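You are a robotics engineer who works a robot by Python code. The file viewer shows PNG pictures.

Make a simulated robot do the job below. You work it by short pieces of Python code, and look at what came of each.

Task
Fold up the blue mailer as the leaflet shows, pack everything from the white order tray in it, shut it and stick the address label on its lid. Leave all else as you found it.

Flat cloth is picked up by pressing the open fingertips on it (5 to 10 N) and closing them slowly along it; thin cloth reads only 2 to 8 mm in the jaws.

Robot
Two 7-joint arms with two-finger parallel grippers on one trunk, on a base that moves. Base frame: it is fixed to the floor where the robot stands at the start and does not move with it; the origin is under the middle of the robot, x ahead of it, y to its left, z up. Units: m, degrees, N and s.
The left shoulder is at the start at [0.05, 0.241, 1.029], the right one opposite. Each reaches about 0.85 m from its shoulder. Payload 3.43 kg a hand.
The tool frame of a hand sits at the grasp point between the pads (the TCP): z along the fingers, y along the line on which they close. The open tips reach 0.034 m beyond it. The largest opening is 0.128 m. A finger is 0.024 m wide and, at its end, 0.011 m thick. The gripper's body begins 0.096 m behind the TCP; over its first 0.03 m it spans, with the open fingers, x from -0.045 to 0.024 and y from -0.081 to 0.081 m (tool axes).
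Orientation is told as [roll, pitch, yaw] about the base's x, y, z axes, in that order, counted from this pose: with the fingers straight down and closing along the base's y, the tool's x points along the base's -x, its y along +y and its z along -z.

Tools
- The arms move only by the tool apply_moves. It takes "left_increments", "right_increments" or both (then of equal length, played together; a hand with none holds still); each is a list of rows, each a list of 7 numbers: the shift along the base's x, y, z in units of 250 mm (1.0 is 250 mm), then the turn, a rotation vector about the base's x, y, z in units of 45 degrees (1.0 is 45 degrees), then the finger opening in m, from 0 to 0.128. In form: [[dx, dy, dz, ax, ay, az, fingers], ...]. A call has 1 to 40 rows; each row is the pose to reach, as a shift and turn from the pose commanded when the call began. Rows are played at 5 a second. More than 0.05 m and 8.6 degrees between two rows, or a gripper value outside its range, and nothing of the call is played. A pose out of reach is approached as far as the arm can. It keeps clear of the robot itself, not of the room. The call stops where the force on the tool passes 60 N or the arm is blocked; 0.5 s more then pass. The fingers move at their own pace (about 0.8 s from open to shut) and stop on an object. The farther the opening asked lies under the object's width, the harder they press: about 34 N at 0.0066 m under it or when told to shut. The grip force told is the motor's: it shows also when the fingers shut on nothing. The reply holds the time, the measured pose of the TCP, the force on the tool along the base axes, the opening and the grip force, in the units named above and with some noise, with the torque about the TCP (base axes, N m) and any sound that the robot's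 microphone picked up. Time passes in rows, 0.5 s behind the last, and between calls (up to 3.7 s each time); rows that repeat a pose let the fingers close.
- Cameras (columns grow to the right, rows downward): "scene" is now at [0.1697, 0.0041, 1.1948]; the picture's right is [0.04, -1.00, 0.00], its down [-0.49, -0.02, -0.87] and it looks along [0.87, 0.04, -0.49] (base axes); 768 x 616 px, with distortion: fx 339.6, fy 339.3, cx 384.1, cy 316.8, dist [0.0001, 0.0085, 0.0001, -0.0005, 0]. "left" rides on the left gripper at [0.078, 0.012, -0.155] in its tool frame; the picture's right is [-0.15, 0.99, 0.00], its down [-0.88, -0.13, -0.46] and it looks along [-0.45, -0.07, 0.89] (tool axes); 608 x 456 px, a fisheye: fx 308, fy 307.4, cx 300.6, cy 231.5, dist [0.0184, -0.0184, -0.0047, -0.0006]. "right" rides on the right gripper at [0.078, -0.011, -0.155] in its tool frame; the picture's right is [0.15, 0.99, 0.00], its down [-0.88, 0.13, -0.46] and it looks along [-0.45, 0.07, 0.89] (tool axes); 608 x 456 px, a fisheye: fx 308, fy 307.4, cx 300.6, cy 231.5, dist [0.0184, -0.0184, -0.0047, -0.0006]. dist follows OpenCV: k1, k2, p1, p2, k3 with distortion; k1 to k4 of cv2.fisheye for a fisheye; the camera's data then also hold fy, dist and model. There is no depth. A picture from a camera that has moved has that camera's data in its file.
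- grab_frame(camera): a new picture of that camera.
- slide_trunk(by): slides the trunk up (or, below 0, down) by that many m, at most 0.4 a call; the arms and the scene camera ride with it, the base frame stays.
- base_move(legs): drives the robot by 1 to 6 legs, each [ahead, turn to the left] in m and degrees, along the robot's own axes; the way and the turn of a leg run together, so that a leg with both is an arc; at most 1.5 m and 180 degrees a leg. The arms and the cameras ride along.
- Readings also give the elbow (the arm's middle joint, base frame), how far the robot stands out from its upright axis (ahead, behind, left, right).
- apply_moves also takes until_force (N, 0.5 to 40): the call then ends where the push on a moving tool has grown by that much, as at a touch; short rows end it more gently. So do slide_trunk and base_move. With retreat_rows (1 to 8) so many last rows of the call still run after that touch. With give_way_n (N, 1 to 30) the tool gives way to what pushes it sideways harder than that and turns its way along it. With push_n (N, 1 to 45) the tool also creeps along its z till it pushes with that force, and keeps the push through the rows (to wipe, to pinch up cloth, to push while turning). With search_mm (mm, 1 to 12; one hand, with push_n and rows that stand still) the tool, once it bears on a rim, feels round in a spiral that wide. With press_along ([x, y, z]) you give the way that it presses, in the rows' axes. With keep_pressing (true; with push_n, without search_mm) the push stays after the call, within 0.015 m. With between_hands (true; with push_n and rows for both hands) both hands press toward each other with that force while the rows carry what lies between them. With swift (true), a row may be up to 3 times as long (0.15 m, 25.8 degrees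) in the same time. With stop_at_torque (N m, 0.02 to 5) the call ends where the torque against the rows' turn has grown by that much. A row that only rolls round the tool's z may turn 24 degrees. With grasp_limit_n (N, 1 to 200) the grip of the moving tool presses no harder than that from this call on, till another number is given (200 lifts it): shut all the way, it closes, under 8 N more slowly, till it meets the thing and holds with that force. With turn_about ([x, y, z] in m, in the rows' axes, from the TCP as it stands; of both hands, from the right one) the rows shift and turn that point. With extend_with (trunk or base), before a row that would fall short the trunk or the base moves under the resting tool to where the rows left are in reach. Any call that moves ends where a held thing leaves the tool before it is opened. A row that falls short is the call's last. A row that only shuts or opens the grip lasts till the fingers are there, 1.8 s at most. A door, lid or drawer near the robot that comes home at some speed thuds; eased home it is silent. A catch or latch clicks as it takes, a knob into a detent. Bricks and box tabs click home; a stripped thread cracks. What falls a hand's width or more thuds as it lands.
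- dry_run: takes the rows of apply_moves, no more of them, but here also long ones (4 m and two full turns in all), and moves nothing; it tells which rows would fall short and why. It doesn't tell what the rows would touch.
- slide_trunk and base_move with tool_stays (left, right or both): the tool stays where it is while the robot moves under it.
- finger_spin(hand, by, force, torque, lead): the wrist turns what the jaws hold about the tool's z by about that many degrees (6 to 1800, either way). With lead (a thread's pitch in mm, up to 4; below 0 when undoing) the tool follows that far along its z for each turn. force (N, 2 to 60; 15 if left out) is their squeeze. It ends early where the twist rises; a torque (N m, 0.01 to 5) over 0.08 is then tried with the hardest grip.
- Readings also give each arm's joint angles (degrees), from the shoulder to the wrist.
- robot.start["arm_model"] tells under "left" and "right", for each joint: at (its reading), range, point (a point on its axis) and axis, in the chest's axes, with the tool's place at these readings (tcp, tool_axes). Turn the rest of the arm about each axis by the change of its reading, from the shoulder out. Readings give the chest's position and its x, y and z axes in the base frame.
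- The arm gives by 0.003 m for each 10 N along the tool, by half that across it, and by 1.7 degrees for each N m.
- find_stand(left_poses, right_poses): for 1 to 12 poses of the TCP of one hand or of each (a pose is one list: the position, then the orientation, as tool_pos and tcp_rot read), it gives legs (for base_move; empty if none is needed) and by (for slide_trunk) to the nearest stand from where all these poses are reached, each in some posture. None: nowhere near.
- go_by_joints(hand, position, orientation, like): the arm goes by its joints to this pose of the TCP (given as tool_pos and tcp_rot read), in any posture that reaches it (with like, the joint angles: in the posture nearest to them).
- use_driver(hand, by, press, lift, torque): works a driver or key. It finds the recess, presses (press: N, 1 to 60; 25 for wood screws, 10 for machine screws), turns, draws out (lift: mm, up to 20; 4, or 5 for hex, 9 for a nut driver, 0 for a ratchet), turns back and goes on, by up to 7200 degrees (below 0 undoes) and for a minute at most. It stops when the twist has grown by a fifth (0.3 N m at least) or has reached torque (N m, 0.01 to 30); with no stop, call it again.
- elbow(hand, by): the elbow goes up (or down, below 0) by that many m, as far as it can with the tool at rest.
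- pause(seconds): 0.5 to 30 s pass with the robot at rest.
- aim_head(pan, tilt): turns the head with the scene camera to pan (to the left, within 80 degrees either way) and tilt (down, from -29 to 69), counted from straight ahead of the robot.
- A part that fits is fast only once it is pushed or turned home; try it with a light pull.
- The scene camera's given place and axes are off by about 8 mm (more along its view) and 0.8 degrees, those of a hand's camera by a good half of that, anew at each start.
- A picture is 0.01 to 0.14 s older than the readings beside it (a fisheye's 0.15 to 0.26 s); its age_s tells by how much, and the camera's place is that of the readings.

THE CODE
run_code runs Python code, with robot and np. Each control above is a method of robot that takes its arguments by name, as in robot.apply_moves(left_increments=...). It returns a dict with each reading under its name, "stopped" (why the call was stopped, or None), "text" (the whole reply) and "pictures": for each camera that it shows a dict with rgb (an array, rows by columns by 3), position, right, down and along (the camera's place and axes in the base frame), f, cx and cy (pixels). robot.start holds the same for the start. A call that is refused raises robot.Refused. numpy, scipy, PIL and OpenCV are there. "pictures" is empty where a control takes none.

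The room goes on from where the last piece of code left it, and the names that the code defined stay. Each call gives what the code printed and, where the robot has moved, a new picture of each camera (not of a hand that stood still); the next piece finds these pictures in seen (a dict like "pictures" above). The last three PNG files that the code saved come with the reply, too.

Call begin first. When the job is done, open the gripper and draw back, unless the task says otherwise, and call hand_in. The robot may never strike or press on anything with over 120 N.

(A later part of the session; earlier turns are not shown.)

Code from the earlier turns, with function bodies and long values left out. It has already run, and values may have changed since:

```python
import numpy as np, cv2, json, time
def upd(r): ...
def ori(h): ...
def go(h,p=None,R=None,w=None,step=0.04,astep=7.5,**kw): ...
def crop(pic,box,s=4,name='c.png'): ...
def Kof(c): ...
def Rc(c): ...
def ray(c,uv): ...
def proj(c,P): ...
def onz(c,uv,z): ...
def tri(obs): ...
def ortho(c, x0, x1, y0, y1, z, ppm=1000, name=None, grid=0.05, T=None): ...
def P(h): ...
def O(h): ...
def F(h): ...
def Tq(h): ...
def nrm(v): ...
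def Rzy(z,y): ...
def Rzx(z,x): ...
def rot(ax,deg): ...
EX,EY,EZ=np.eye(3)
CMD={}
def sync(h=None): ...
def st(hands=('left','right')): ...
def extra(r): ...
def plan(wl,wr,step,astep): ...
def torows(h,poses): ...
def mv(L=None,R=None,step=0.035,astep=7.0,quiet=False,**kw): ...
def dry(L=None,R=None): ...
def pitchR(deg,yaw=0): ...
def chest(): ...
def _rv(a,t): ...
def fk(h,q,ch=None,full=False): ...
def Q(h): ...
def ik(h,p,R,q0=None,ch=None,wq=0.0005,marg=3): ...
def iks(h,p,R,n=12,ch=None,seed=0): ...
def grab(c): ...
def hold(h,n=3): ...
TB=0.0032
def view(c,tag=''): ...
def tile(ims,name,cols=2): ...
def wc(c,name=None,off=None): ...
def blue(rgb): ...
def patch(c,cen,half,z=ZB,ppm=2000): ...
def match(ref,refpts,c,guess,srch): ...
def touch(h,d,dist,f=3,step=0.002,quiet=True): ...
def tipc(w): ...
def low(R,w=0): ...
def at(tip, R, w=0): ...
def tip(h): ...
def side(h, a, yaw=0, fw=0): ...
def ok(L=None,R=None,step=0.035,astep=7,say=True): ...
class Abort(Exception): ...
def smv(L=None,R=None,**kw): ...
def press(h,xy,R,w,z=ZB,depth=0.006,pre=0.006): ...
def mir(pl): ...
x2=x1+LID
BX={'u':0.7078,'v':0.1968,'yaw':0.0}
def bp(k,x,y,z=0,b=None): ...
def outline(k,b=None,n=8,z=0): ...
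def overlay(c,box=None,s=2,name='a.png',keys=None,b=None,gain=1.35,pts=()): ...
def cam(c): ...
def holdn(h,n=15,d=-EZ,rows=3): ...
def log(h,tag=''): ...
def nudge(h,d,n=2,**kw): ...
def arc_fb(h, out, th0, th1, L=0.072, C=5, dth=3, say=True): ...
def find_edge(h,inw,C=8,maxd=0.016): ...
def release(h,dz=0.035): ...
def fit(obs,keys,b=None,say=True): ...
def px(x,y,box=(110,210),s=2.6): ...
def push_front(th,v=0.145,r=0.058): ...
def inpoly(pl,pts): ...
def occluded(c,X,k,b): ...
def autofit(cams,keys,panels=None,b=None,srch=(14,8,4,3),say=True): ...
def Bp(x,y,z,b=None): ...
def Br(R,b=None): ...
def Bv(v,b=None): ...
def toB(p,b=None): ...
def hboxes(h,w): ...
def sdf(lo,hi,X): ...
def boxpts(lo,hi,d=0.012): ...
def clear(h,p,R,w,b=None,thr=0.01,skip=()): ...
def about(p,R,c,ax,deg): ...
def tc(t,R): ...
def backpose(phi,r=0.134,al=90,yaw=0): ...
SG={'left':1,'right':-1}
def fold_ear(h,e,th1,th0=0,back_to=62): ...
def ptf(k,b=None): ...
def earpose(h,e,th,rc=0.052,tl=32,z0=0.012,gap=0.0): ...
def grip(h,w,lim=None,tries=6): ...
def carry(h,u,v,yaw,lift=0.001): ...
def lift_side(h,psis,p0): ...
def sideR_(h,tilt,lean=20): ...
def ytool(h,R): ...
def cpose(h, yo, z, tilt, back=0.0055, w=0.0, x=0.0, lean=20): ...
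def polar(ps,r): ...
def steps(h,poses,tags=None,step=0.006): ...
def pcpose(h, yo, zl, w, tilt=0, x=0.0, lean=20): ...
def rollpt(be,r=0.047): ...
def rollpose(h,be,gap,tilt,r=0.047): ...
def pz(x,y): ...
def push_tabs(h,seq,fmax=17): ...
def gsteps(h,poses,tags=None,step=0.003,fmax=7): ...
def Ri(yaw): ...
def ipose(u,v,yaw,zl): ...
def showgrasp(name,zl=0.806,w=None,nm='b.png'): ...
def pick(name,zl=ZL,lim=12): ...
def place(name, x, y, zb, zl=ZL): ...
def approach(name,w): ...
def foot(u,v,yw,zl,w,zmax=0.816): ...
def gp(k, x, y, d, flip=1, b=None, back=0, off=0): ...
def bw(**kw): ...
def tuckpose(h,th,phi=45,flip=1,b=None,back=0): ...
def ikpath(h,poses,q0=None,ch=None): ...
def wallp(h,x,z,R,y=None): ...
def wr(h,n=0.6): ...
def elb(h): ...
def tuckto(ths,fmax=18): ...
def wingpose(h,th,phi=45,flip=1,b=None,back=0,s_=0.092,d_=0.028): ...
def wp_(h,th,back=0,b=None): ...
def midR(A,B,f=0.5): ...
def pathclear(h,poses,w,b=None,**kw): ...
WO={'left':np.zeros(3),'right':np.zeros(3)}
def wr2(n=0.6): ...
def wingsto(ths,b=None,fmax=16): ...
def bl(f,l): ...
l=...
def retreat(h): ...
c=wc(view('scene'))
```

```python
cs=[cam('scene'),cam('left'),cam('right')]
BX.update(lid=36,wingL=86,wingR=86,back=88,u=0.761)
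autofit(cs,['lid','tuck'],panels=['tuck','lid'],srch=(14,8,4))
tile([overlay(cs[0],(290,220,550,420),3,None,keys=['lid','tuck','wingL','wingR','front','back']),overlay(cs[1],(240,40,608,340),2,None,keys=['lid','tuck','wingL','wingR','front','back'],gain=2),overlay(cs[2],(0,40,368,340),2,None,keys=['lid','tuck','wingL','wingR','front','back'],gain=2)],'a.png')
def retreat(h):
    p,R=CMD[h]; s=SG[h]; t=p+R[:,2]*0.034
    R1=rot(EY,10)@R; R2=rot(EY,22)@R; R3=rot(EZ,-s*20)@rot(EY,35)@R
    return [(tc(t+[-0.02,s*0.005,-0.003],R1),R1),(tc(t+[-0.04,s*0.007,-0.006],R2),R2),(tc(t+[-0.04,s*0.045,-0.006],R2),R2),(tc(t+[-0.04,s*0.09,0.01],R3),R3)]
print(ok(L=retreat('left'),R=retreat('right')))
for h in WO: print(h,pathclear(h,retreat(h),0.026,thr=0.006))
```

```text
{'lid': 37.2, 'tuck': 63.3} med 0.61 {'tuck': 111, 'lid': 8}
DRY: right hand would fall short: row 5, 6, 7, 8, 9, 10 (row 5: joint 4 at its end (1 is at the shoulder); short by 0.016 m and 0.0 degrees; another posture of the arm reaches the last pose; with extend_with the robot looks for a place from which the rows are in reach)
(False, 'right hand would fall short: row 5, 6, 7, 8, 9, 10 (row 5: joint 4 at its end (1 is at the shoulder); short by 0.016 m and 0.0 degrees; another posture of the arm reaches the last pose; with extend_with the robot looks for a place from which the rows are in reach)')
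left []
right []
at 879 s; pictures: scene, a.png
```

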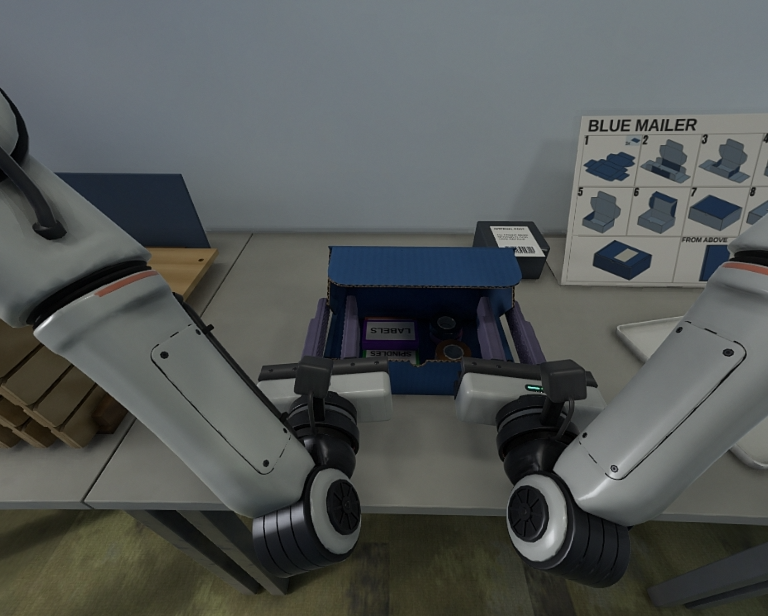

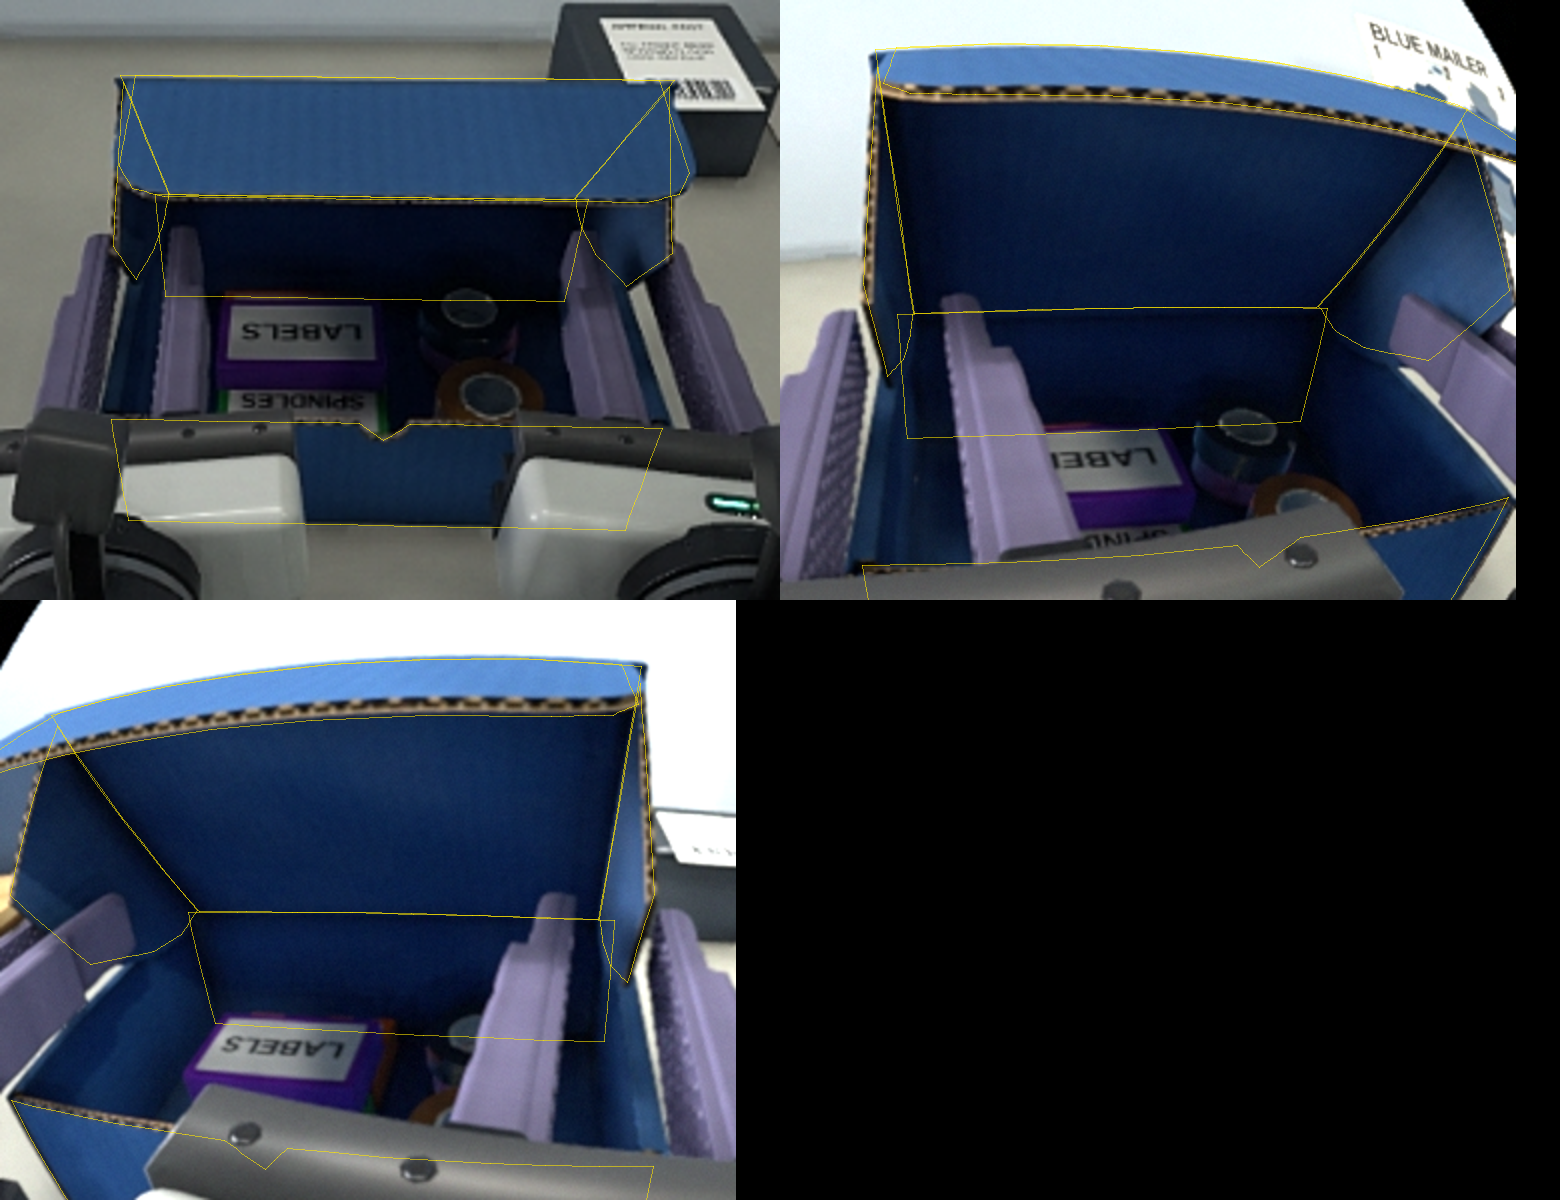

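```python
r=upd(robot.base_move(legs=[[-0.07,0]],until_force=5)); extra(r); sync(); st(); print(chest()[0])
```

```text
t 880.7 stopped: None
  l P [0.6483 0.2126 0.9127] err [0. 0. 0.] [0. 0. 0.] F [-0.1 -0.3 -1.3] w 0.0261 gf 0.1 q [ 111    2 -138  128 -163  107  150]
  r P [0.6474 0.0026 0.9146] err [0. 0. 0.] [0. 0. 0.] F [-0.8 -0.1  0.5] w 0.0261 gf 0.1 q [ 115    7 -147  134 -165  108  157]
[0.1528 0.1319 1.0636]
at 881 s; pictures: scene, right, left
```

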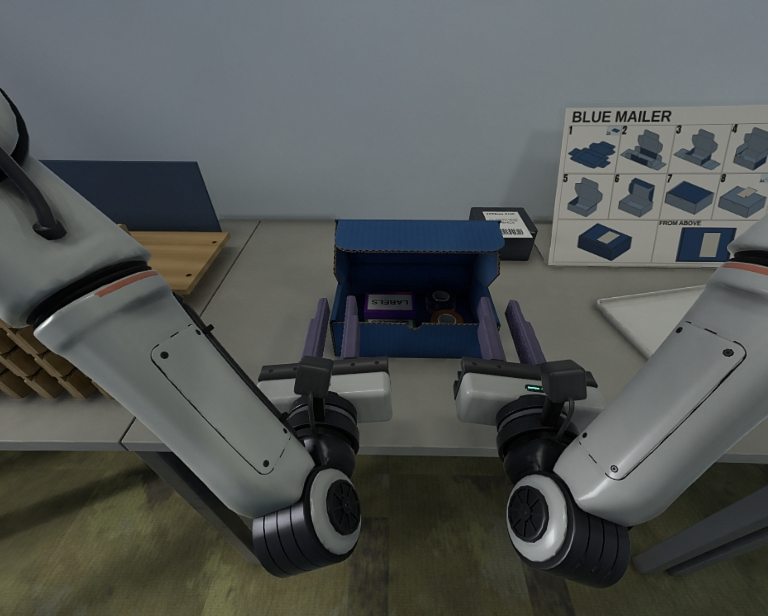

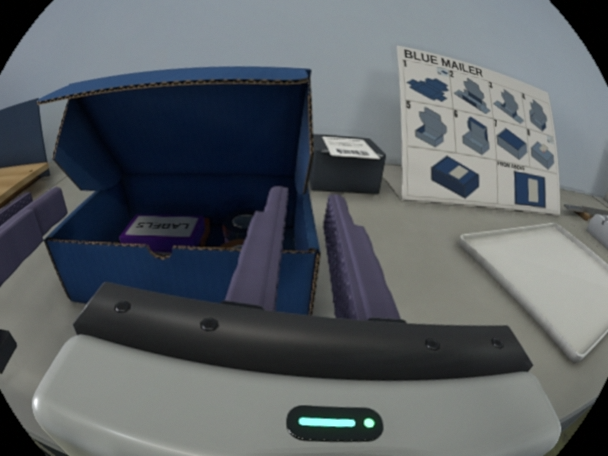

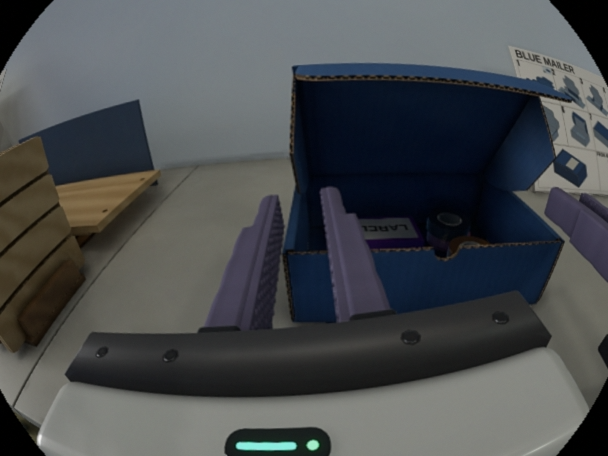

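```python
cs=[wc(view('scene')),cam('left'),cam('right')]
b=bw(); autofit(cs,['u','v','yaw','back','lid','tuck','front'],panels=['tuck','lid','front','wingL','wingR','sideL','sideR'],b=b,srch=(6,4,3))
RP=sideR_('right',35,12); RB=sideR_('left',30,0)
def relax(h,Rt,t_end):
    p,R=CMD[h]; s=SG[h]; t=p+R[:,2]*0.034
    R1=midR(R,Rt,0.25); R2=midR(R,Rt,0.6)
    return [(tc(t+[-0.005,s*0.05,0.0],midR(R,Rt,0.1)),midR(R,Rt,0.1)),(tc(t+[-0.005,s*0.08,0.01],R1),R1),(tc(t+[-0.02,s*0.09,0.03],R2),R2),(tc(t_end,Rt),Rt)]
Lw=relax('left',RB,[0.66,0.30,1.0]); Rw_=relax('right',RP,[0.62,-0.08,0.99])
print(ok(L=Lw,R=Rw_)); print(pathclear('left',Lw,0.026),pathclear('right',Rw_,0.026))
```

```text
{'u': 0.7607, 'v': 0.1103, 'yaw': -0.9, 'back': 89.4, 'lid': 36.4, 'tuck': 60.4, 'front': 90.4} med 0.5 {'tuck': 121, 'lid': 7, 'front': 101, 'wingL': 67, 'wingR': 64, 'sideL': 42, 'sideR': 27}
DRY: right hand would fall short: row 1, 2, 3, 4, 5, 6, 7, 8 (row 1: joint 3, 5 at its end (1 is at the shoulder); short by 0.026 m and 4.0 degrees; another posture of the arm reaches the last pose; with extend_with the robot looks for a place from which the rows are in reach)
(False, 'right hand would fall short: row 1, 2, 3, 4, 5, 6, 7, 8 (row 1: joint 3, 5 at its end (1 is at the shoulder); short by 0.026 m and 4.0 degrees; another posture of the arm reaches the last pose; with extend_with the robot looks for a place from which the rows are in reach)')
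[] []
at 881 s; pictures: scene
```

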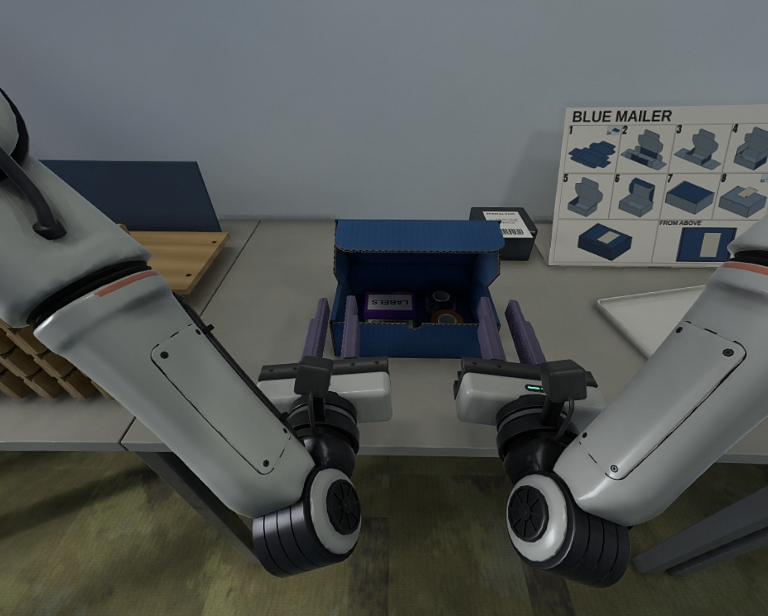

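```python
BX.update(b); BX['lid']=36.0; BX['tuck']=61.5
def relax(h,Rt,t_end):
    p,R=CMD[h]; s=SG[h]; t=p+R[:,2]*0.034
    R1=rot(EY,15)@R; R2=rot(EY,35)@R; R3=midR(R2,Rt,0.4)
    return [(tc(t+[-0.005,0,0.0],R1),R1),(tc(t+[-0.03,s*0.015,0.0],R2),R2),(tc(t+[-0.045,s*0.05,0.01],R3),R3),(tc(t_end,Rt),Rt)]
Lw=relax('left',RB,[0.63,0.30,1.0]); Rw_=relax('right',RP,[0.60,-0.08,0.99])
g,t=ok(L=Lw,R=Rw_); print(g); c1,c2=pathclear('left',Lw,0.026),pathclear('right',Rw_,0.026); print(c1,c2)
if g and not c1 and not c2:
    smv(L=Lw,R=Rw_,step=0.025,astep=5); print(elb('left'),elb('right'))
```

```text
True
[] []
t 885.7 stopped: None
  l P [0.6287 0.3181 1.0306] err [-1.4  1.1  1.2] [ 0.2  0.3 -0.3] F [-0.3 -0.3 -0.7] w 0.0261 gf 0.1 q [ 122   48 -106   88  -45   82   36]
  r P [ 0.5931 -0.0989  1.0162] err [ 0.3  0.1 -1. ] [0.2 0.1 0. ] F [-0.2  0.4 -0.1] w 0.0261 gf 0.0 q [ 133   72 -114  110  -53   71   41]
[0.3842 0.5948 1.18  ] [ 0.3023 -0.3968  1.1373]
at 886 s; pictures: scene, right, left
```

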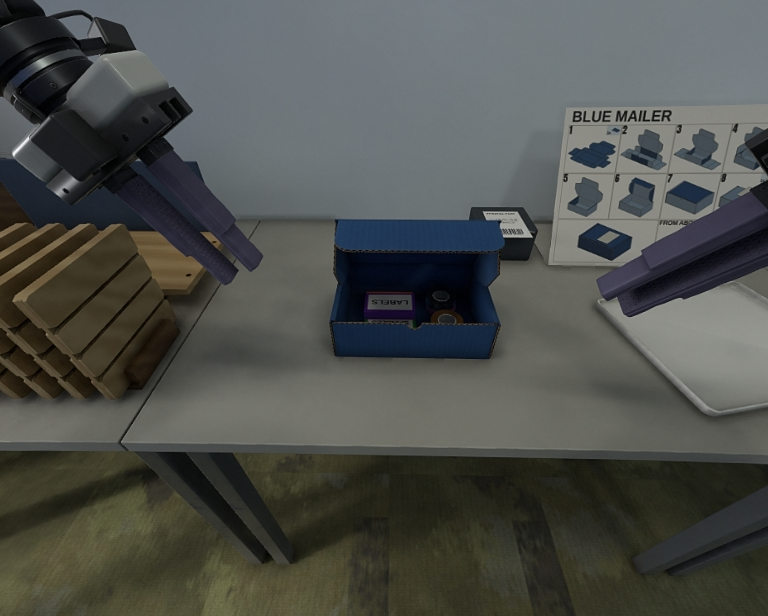

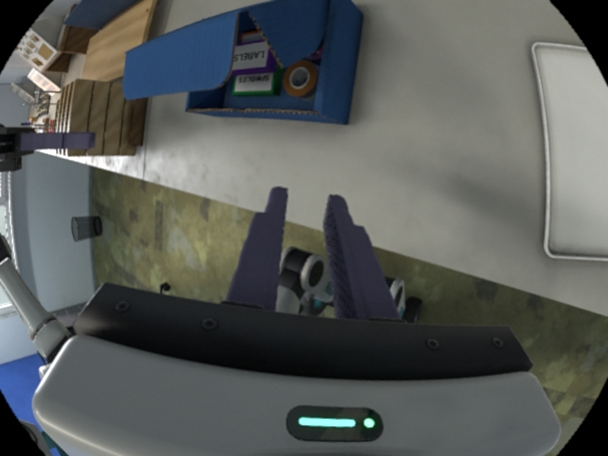

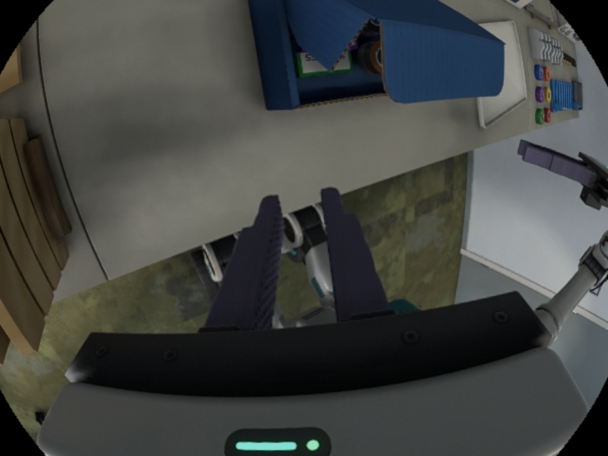

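```python
r=upd(robot.base_move(legs=[[0.07,0]])); extra(r); sync(); print(chest()[0])
cs=[wc(view('scene')),cam('left'),cam('right')]
autofit(cs,['u','v','yaw','back','lid','tuck','front'],panels=['tuck','lid','front','wingL','wingR','sideL','sideR'],srch=(6,4,3))
KK=['lid','tuck','wingL','wingR','front','back','sideL','sideR']
tile([overlay(cs[0],(290,220,550,420),3,None,keys=KK),overlay(cs[1],(200,0,608,300),2,None,keys=KK,gain=1.8),overlay(cs[2],(50,0,458,300),2,None,keys=KK,gain=1.6)],'a.png')
RB=sideR_('left',30,0); RP=sideR_('right',35,12)
def bspose(x,z=0.042,y=0.005): return (tc(Bp(x,y,z),RB),RB)
print(clear('left',*bspose(0.096),0.045),clear('left',*bspose(0.11),0.045))
print(ok(L=[bspose(0.11,0.22,0.2),bspose(0.115,0.13,0.06),bspose(0.115),bspose(0.094)]))
def lk(al,th,r,y=-0.01):
    b=bw(lid=180-BX['back']-al,tuck=th); return bp('tuck',x2+r,y,-TB/2,b),b
def pushp(al,th,r,off=0,y=-0.01):
    q,b=lk(al,th,r,y); n=-ptf('tuck',b)[0][:,2]
    C=tipc(0)@RP.T; cn=C[np.argmin(C@(Bv([-0.7,0,0.7])))]
    return (q+n*off-cn,RP)
for al,th in((54,61),(45,72),(38,84),(32,96),(28,104),(19,103)):
    p,R=pushp(al,th,0.033); q,e,a=ik('right',p,R); print(al,th,np.round(toB(lk(al,th,0.033)[0]),4),'tip',np.round(toB(lk(al,th,0.067)[0]),4),clear('right',p,R,0,b=lk(al,th,0.033)[1],thr=0.006),round(e,3),np.round(q))
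```

```text
[0.2239 0.1327 1.0636]
{'u': 0.7621, 'v': 0.1105, 'yaw': 0.1, 'back': 92.8, 'lid': 32.2, 'tuck': 60.2, 'front': 90.6} med 0.09 {'tuck': 164, 'lid': 8, 'front': 68, 'wingL': 31, 'wingR': 37, 'sideL': 43, 'sideR': 45}
['tipa-back 6', 'tipa-lid 7', 'fina-back 9', 'fina-lid 9', 'tipb-back 5', 'finb-back 6', 'finb-lid 7'] []
DRY: left hand would fall short: row 5, 6, 7, 8, 9, 10, 11, 12, 13 (row 5: the arm is stretched; short by 0.028 m and 0.0 degrees; another posture of the arm reaches the last pose; with extend_with the robot looks for a place from which the rows are in reach)
(False, 'left hand would fall short: row 5, 6, 7, 8, 9, 10, 11, 12, 13 (row 5: the arm is stretched; short by 0.028 m and 0.0 degrees; another posture of the arm reaches the last pose; with extend_with the robot looks for a place from which the rows are in reach)')
54 61 [-0.0474 -0.01    0.1956] tip [-0.0811 -0.01    0.1914] ['tipa-tuck -1', 'tipb-tuck 5'] 0.0 [ 129.   41. -111.  105.  -53.   53.   61.]
45 72 [-0.0629 -0.01    0.1689] tip [-0.0932 -0.01    0.1534] ['tipa-tuck 1', 'tipb-tuck 6'] 0.0 [ 128.   42. -113.  111.  -57.   49.   64.]
38 84 [-0.0692 -0.01    0.1458] tip [-0.0928 -0.01    0.1213] ['tipa-tuck 2', 'tipb-tuck 5'] 0.0 [ 126.   43. -114.  114.  -61.   46.   66.]
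32 96 [-0.0703 -0.01    0.1263] tip [-0.0852 -0.01    0.0957] ['tipa-tuck 1', 'tipb-tuck 4'] 0.0 [ 125.   43. -115.  115.  -64.   43.   67.]
28 104 [-0.0692 -0.01    0.1143] tip [-0.0775 -0.01    0.0814] ['tipa-tuck 1', 'tipb-tuck 2'] 0.0 [ 123.   43. -116.  115.  -66.   42.   68.]
19 103 [-0.0743 -0.01    0.0913] tip [-0.0778 -0.01    0.0575] ['tipa-tuck 1', 'tipb-tuck 1'] 0.0 [ 121.   44. -117.  117.  -70.   40.   70.]
at 887 s; pictures: scene, right, left, a.png
```

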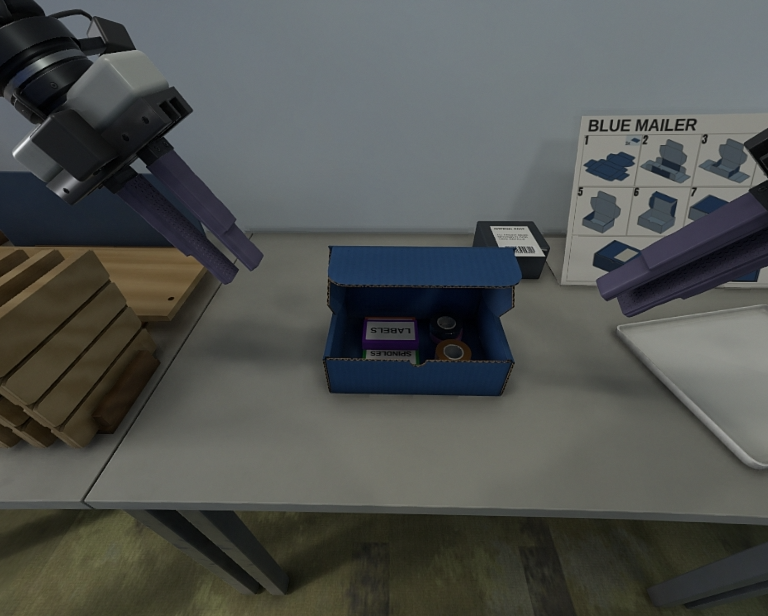

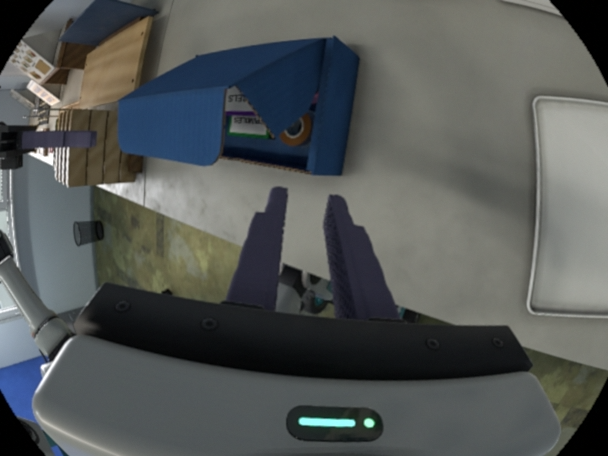

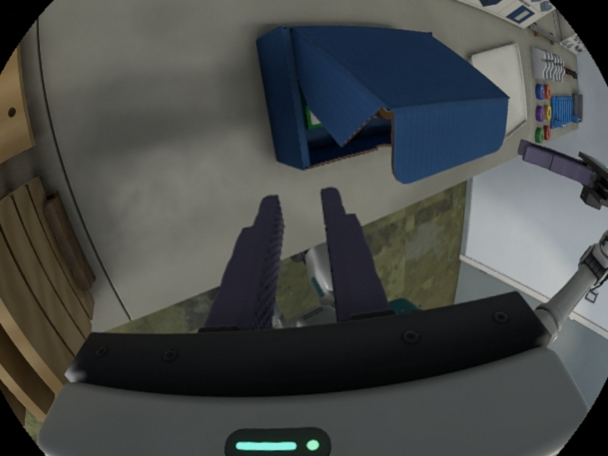

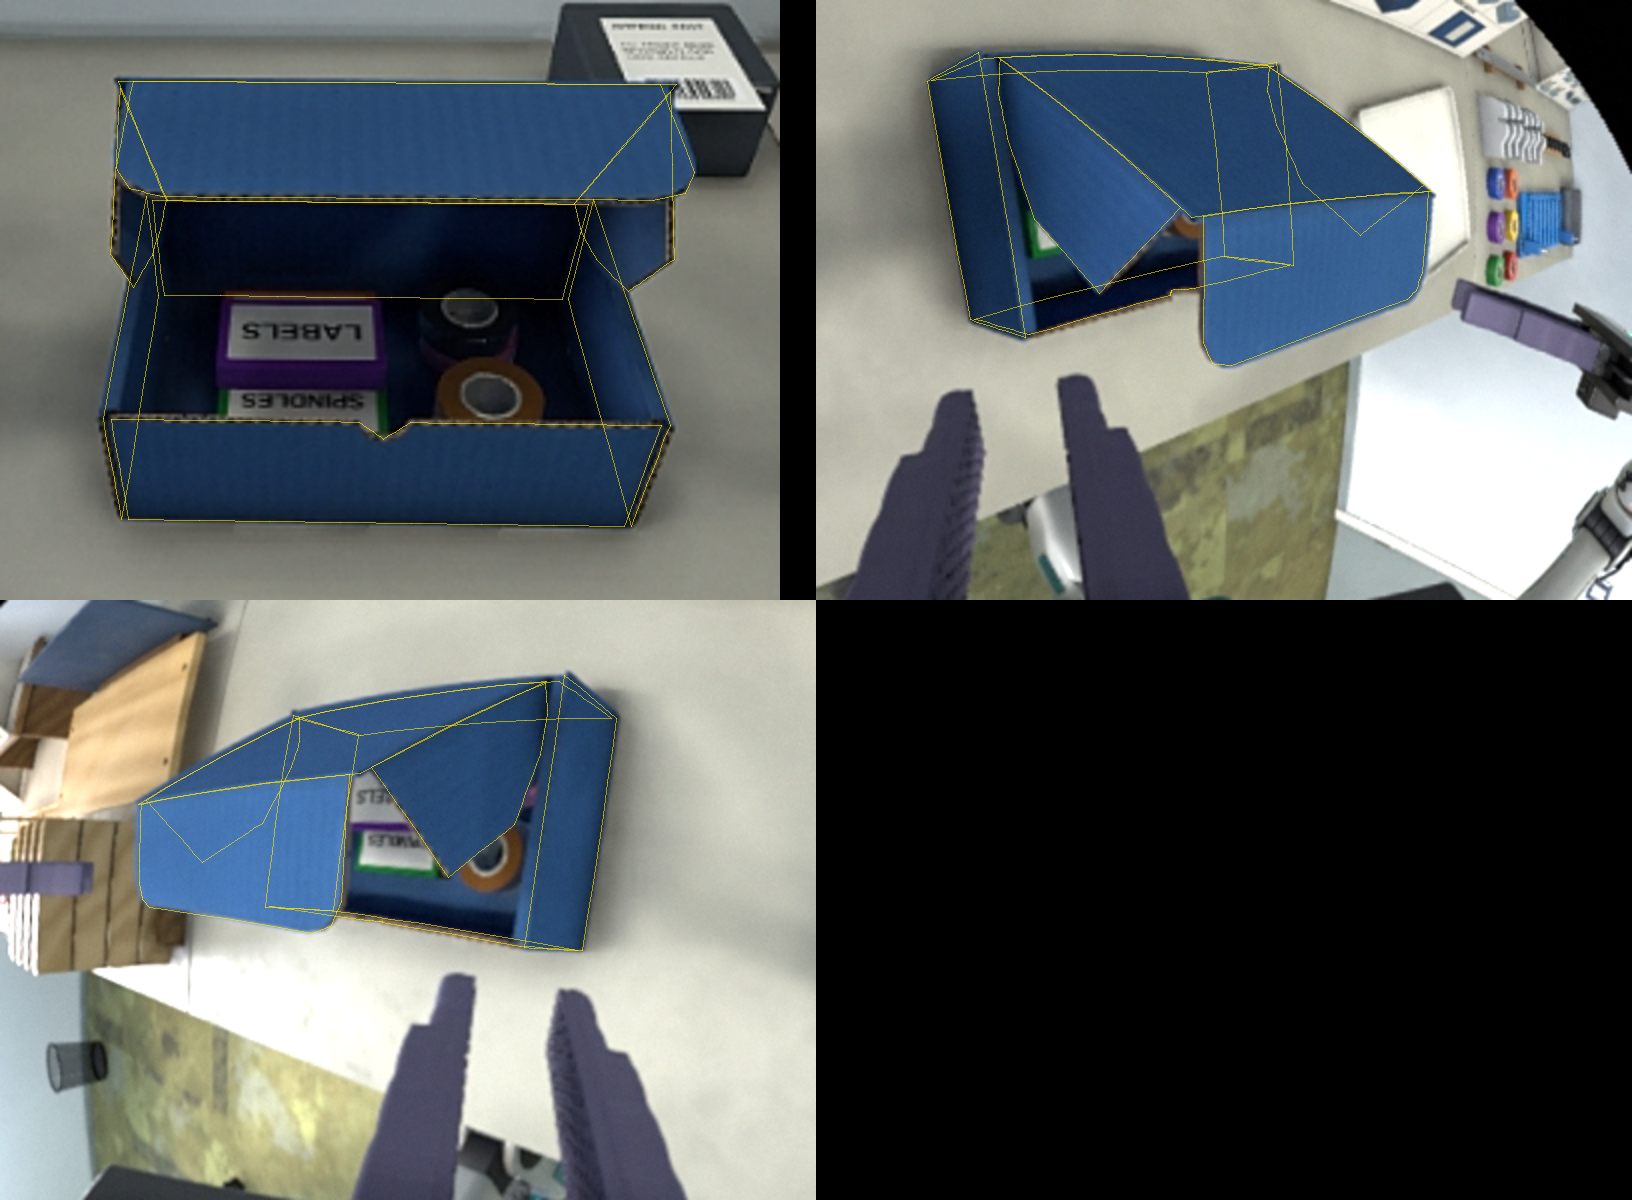

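```python
BX['back']=90.5; autofit(cs,['u','v','yaw','lid','tuck','front'],panels=['tuck','lid','front','wingL','wingR','sideL','sideR'],srch=(4,3))
for tl,ln in((45,0),(45,3),(50,3),(40,3)):
    RB=sideR_('left',tl,ln); R2=sideR_('left',tl,12)
    Lw=[(tc(Bp(0.02,0.21,0.16),R2),R2,0.03),(tc(Bp(0.108,0.18,0.07),R2),R2),bspose(0.108,0.046,0.13),bspose(0.106,0.046,0.0),bspose(0.094,0.046,0.0)]
    print(tl,ln,ok(L=Lw),pathclear('left',Lw[:-1],0.03,thr=0.006),clear('left',*Lw[-1],0.03,thr=0.008))
```

```text
{'u': 0.7618, 'v': 0.1104, 'yaw': 0.0, 'lid': 35.1, 'tuck': 56.5, 'front': 90.7} med 0.35 {'tuck': 120, 'lid': 6, 'front': 67, 'wingL': 28, 'wingR': 32, 'sideL': 42, 'sideR': 43}
45 0 (True, 'every row is in reach') [] ['tipa-back 2', 'tipa-lid 2', 'fina-back 5', 'fina-lid 4', 'tipb-back 2', 'finb-back 2', 'finb-lid 2', 'bump-lid 2', 'bump-wingL 2']
45 3 (True, 'every row is in reach') [(21, 'bump-lid 5'), (21, 'bump-wingL 6')] ['tipa-back 1', 'tipa-lid 1', 'fina-back 3', 'fina-lid 3', 'tipb-back 0', 'finb-back -2', 'finb-lid -2', 'body-lid 6', 'body-wingL 6', 'bump-lid -3', 'bump-wingL -2']
50 3 (True, 'every row is in reach') [(6, 'body-wood2 11'), (7, 'body-wood2 7'), (10, 'j6-wood2 8'), (11, 'j6-wood2 1'), (12, 'j6-wood2 6'), (13, 'j6-wood2 11'), (21, 'bump-lid 1'), (21, 'bump-wingL 1')] ['tipa-back 1', 'tipa-lid 1', 'fina-back 2', 'fina-lid 2', 'tipb-back 0', 'finb-back -2', 'finb-lid -2', 'finb-wingL 8', 'body-lid 4', 'body-wingL 4', 'bump-lid -6', 'bump-wingL -6']
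40 3 (True, 'every row is in reach') [] ['tipa-back 1', 'tipa-lid 1', 'fina-back 4', 'fina-lid 4', 'tipb-back 0', 'finb-back -1', 'finb-lid -1', 'body-lid 8', 'body-wingL 8', 'bump-lid 2', 'bump-wingL 6']
at 887 s; pictures: scene
```

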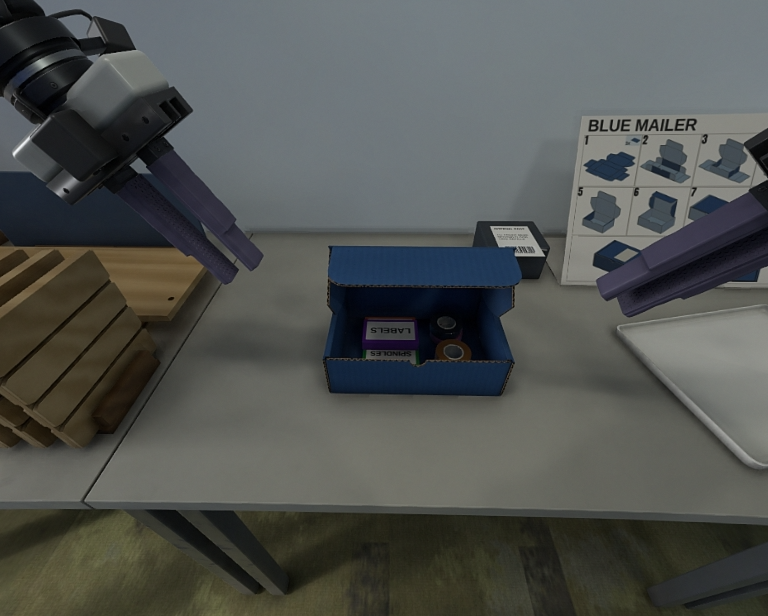

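```python
BX['back']=92.3; autofit(cs,['u','v','yaw','lid','tuck','front'],panels=['tuck','lid','front','wingL','wingR','sideL','sideR'],srch=(6,4,3))
RB=sideR_('left',40,0); R2=sideR_('left',36,10)
Lw=[(tc(Bp(0.02,0.19,0.17),R2),R2,0.03),(tc(Bp(0.108,0.17,0.08),R2),R2),bspose(0.108,0.046,0.12),bspose(0.106,0.046,0.0)]
pc=pathclear('left',Lw,0.03,thr=0.007); print(pc)
if not pc:
    smv(L=Lw,step=0.025,astep=5,quiet=True); grip('left',0.03,200); st(['left']); print(elb('left'))
    grip('right',0.0,200)
    p,R=pushp(54,60,0.033,0.02)
    Rw_=[(p+[-0.02,-0.14,0.02],R),(p,R),(None,)]
    print(pathclear('right',Rw_,0.0,thr=0.007))
    smv(R=Rw_,step=0.025); 
```

```text
{'u': 0.762, 'v': 0.1105, 'yaw': 0.2, 'lid': 33.0, 'tuck': 59.6, 'front': 90.6} med 0.07 {'tuck': 163, 'lid': 8, 'front': 67, 'wingL': 31, 'wingR': 37, 'sideL': 43, 'sideR': 44}
[]
left width 0.0298 grip 0.1
t 891.9 stopped: None
  l P [0.8682 0.1319 0.8736] err [ 0.3 -0.8  1.6] [-0.1 -0.2  0.2] F [ 0.2 -0.3  0.3] w 0.0298 gf 0.1 q [  91    1 -100   22  -42   75   14]
[0.5812 0.3682 1.0677]
right width 0.0 grip 25.7
[]
t 895.3 stopped: None
  r P [0.6955 0.0912 1.0461] err [ 1.2 -0.5 -1.5] [ 0.   0.1 -0.5] F [-0.1  0.5 -0.1] w 0.0 gf 25.8 q [ 130   40 -110  103  -51   55   60]
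at 895 s; pictures: scene, right, left
```

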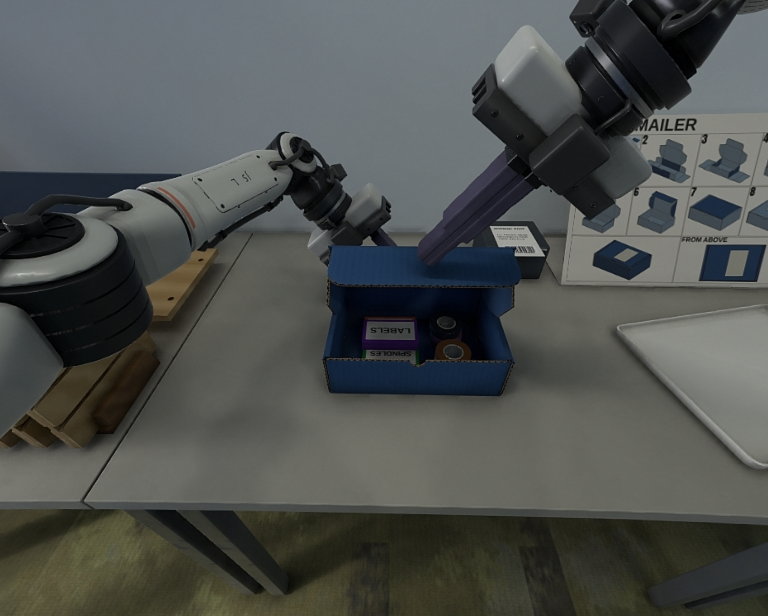

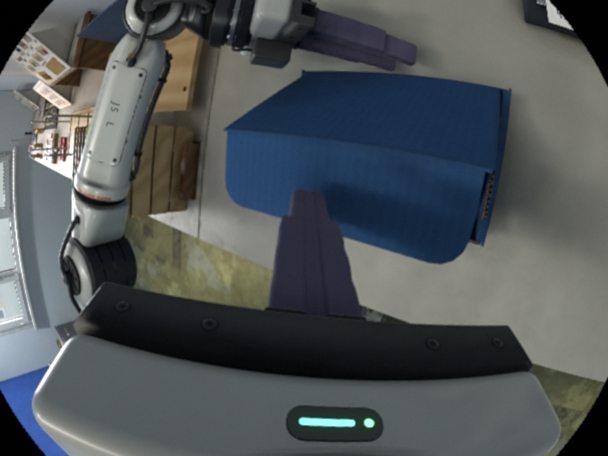

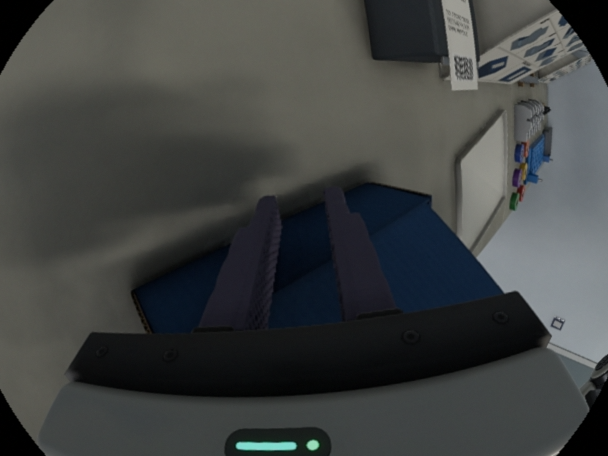

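```python
LV6=(wc(view('left')),cam('right'))
def pstep(seq,r=0.033,fmax=14,dx=0):
    for al,th in seq:
        p,R=pushp(al,th,r)
        smv(R=[(p+Bv([dx,0,0]),R)],step=0.003,quiet=True); f=wr2()
        b=np.radians(th-al); n=np.array([-np.sin(b),0,np.cos(b)]); t=np.array([np.cos(b),0,np.sin(b)])
        print(al,th,'Fr',np.round(f['right'],1),'N %.1f f %.1f'%(f['right']@n,f['right']@t),'Fl',np.round(f['left'],1),'err',np.round((P('right')-CMD['right'][0])*1000,1))
        if np.linalg.norm(f['right'])>fmax: print('high'); break
def tfit(al,th,keys=('u','yaw','lid','tuck'),srch=(12,8,4,3)):
    global cs
    cs=[wc(view('scene')),cam('left'),cam('right')]
    BX.update(lid=180-BX['back']-al,tuck=th)
    autofit([cs[0],cs[2]],list(keys),panels=['tuck','lid','front','sideL','sideR'],srch=srch)
    print('alpha',round(180-BX['back']-BX['lid'],1),'tuck tip',np.round(toB(bp('tuck',x2+0.067,0,-TB/2)),4),'wall in',np.round(toB(bp('front',-0.1508,0.05,TB/2)),4))
    tile([overlay(cs[0],(290,220,550,420),3,None,keys=KK),overlay(cs[2],(130,20,580,330),2,None,keys=KK,gain=1.6)],'a.png')
pstep([(54,60),(50,65),(45,72)])
smv(L=[bspose(0.0925,0.046,0.0),(None,)],step=0.003,quiet=True); print(wr2())
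tfit(45,72)
```

```text
54 60 Fr [ 0.1 -0.  -0.2] N -0.2 f 0.1 Fl [-0.   0.4  0.2] err [-0.1  0.  -0.7]
50 65 Fr [-0.   0.5  0.7] N 0.7 f 0.2 Fl [0.1 0.2 0.3] err [0.8 1.1 0.2]
45 72 Fr [-0.7  0.1  1.6] N 1.8 f 0.1 Fl [-0.1  0.1 -0.2] err [ 0.2 -0.3 -0.2]
{'left': array([ 0.7486,  0.3738, -0.3   ]), 'right': array([-0.8382,  0.3841,  1.49  ])}
{'u': 0.7616, 'yaw': -0.2, 'lid': 40.7, 'tuck': 72.7} med 0.02 {'tuck': 61, 'lid': 3, 'front': 42, 'sideL': 15, 'sideR': 18}
alpha 47.0 tuck tip [-0.0893  0.      0.1587] wall in [-0.0767  0.05    0.0739]
at 905 s; pictures: scene, right, left, a.png
```

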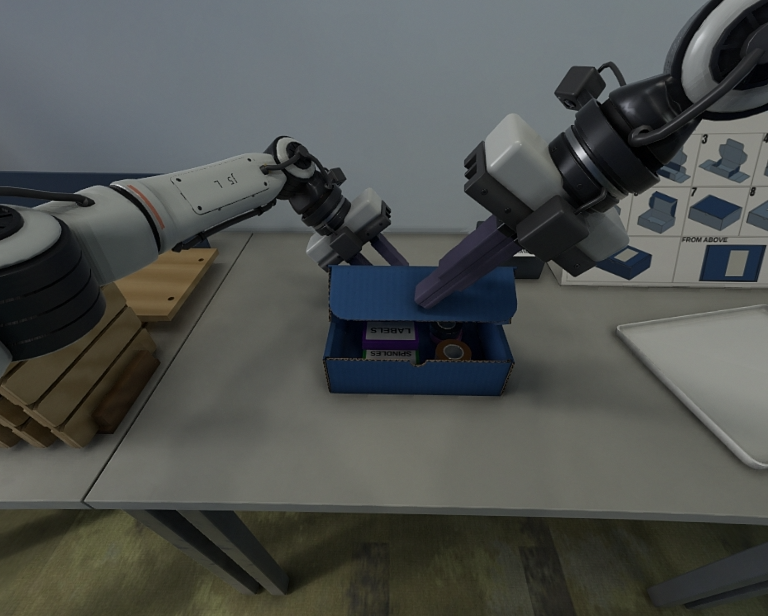

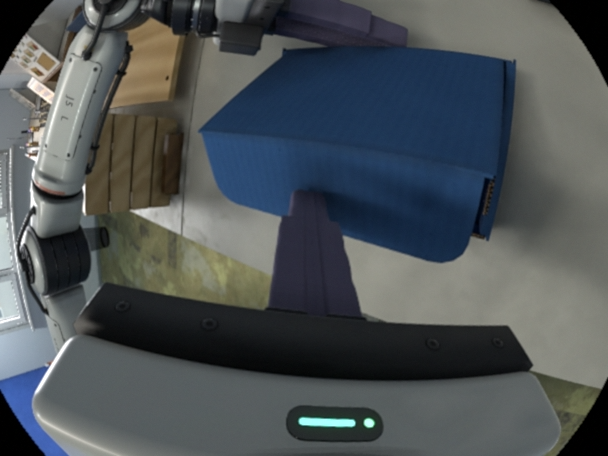

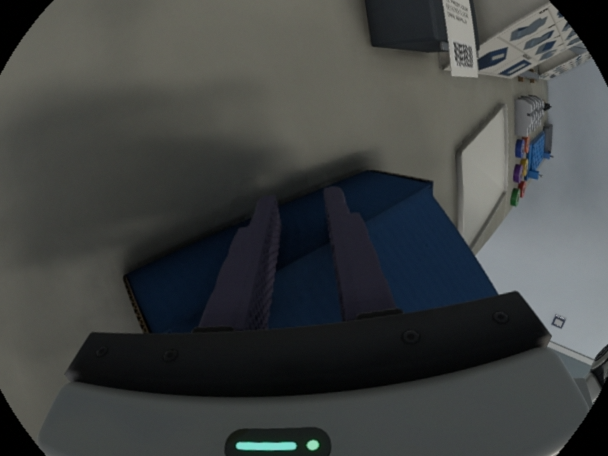

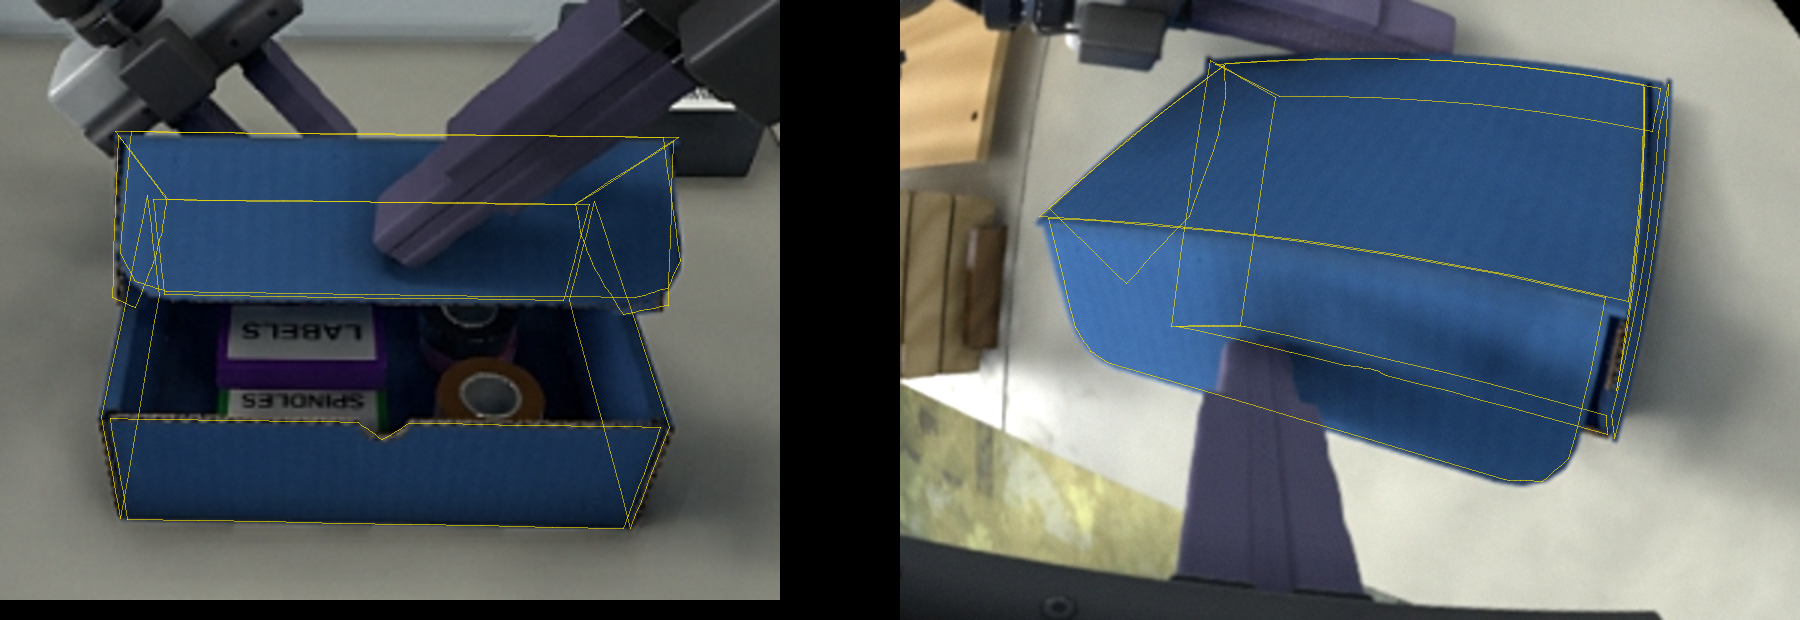

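```python
pstep([(41,79),(38,85),(35,92),(33,98),(31,104)])
tfit(31,104)
```

```text
41 79 Fr [-1.  -1.9  1.7] N 2.0 f 0.2 Fl [1.1 0.7 0. ] err [ 0.7  0.6 -1.3]
38 85 Fr [-1.1  0.3  2. ] N 2.2 f 0.7 Fl [ 1.2 -0.1  0.3] err [ 0.9 -0.1  0.6]
35 92 Fr [-2.7  0.8  2.4] N 3.6 f 0.5 Fl [ 1.6 -0.1  0.1] err [ 1.5 -0.3 -0.3]
33 98 Fr [-3.1  0.6  2.8] N 4.0 f 1.2 Fl [ 1.6 -0.2  0.1] err [-0.1  1.  -0.9]
31 104 Fr [-3.2  0.3  2.6] N 3.8 f 1.6 Fl [ 1.8 -0.3 -0.3] err [-1.7  1.2 -0.1]
{'u': 0.7615, 'yaw': -0.2, 'lid': 59.3, 'tuck': 98.1} med 0.03 {'tuck': 70, 'lid': 3, 'front': 38, 'sideL': 15, 'sideR': 17}
alpha 28.4 tuck tip [-0.0833 -0.      0.0848] wall in [-0.0767  0.05    0.0739]
at 914 s; pictures: scene, right, a.png
```

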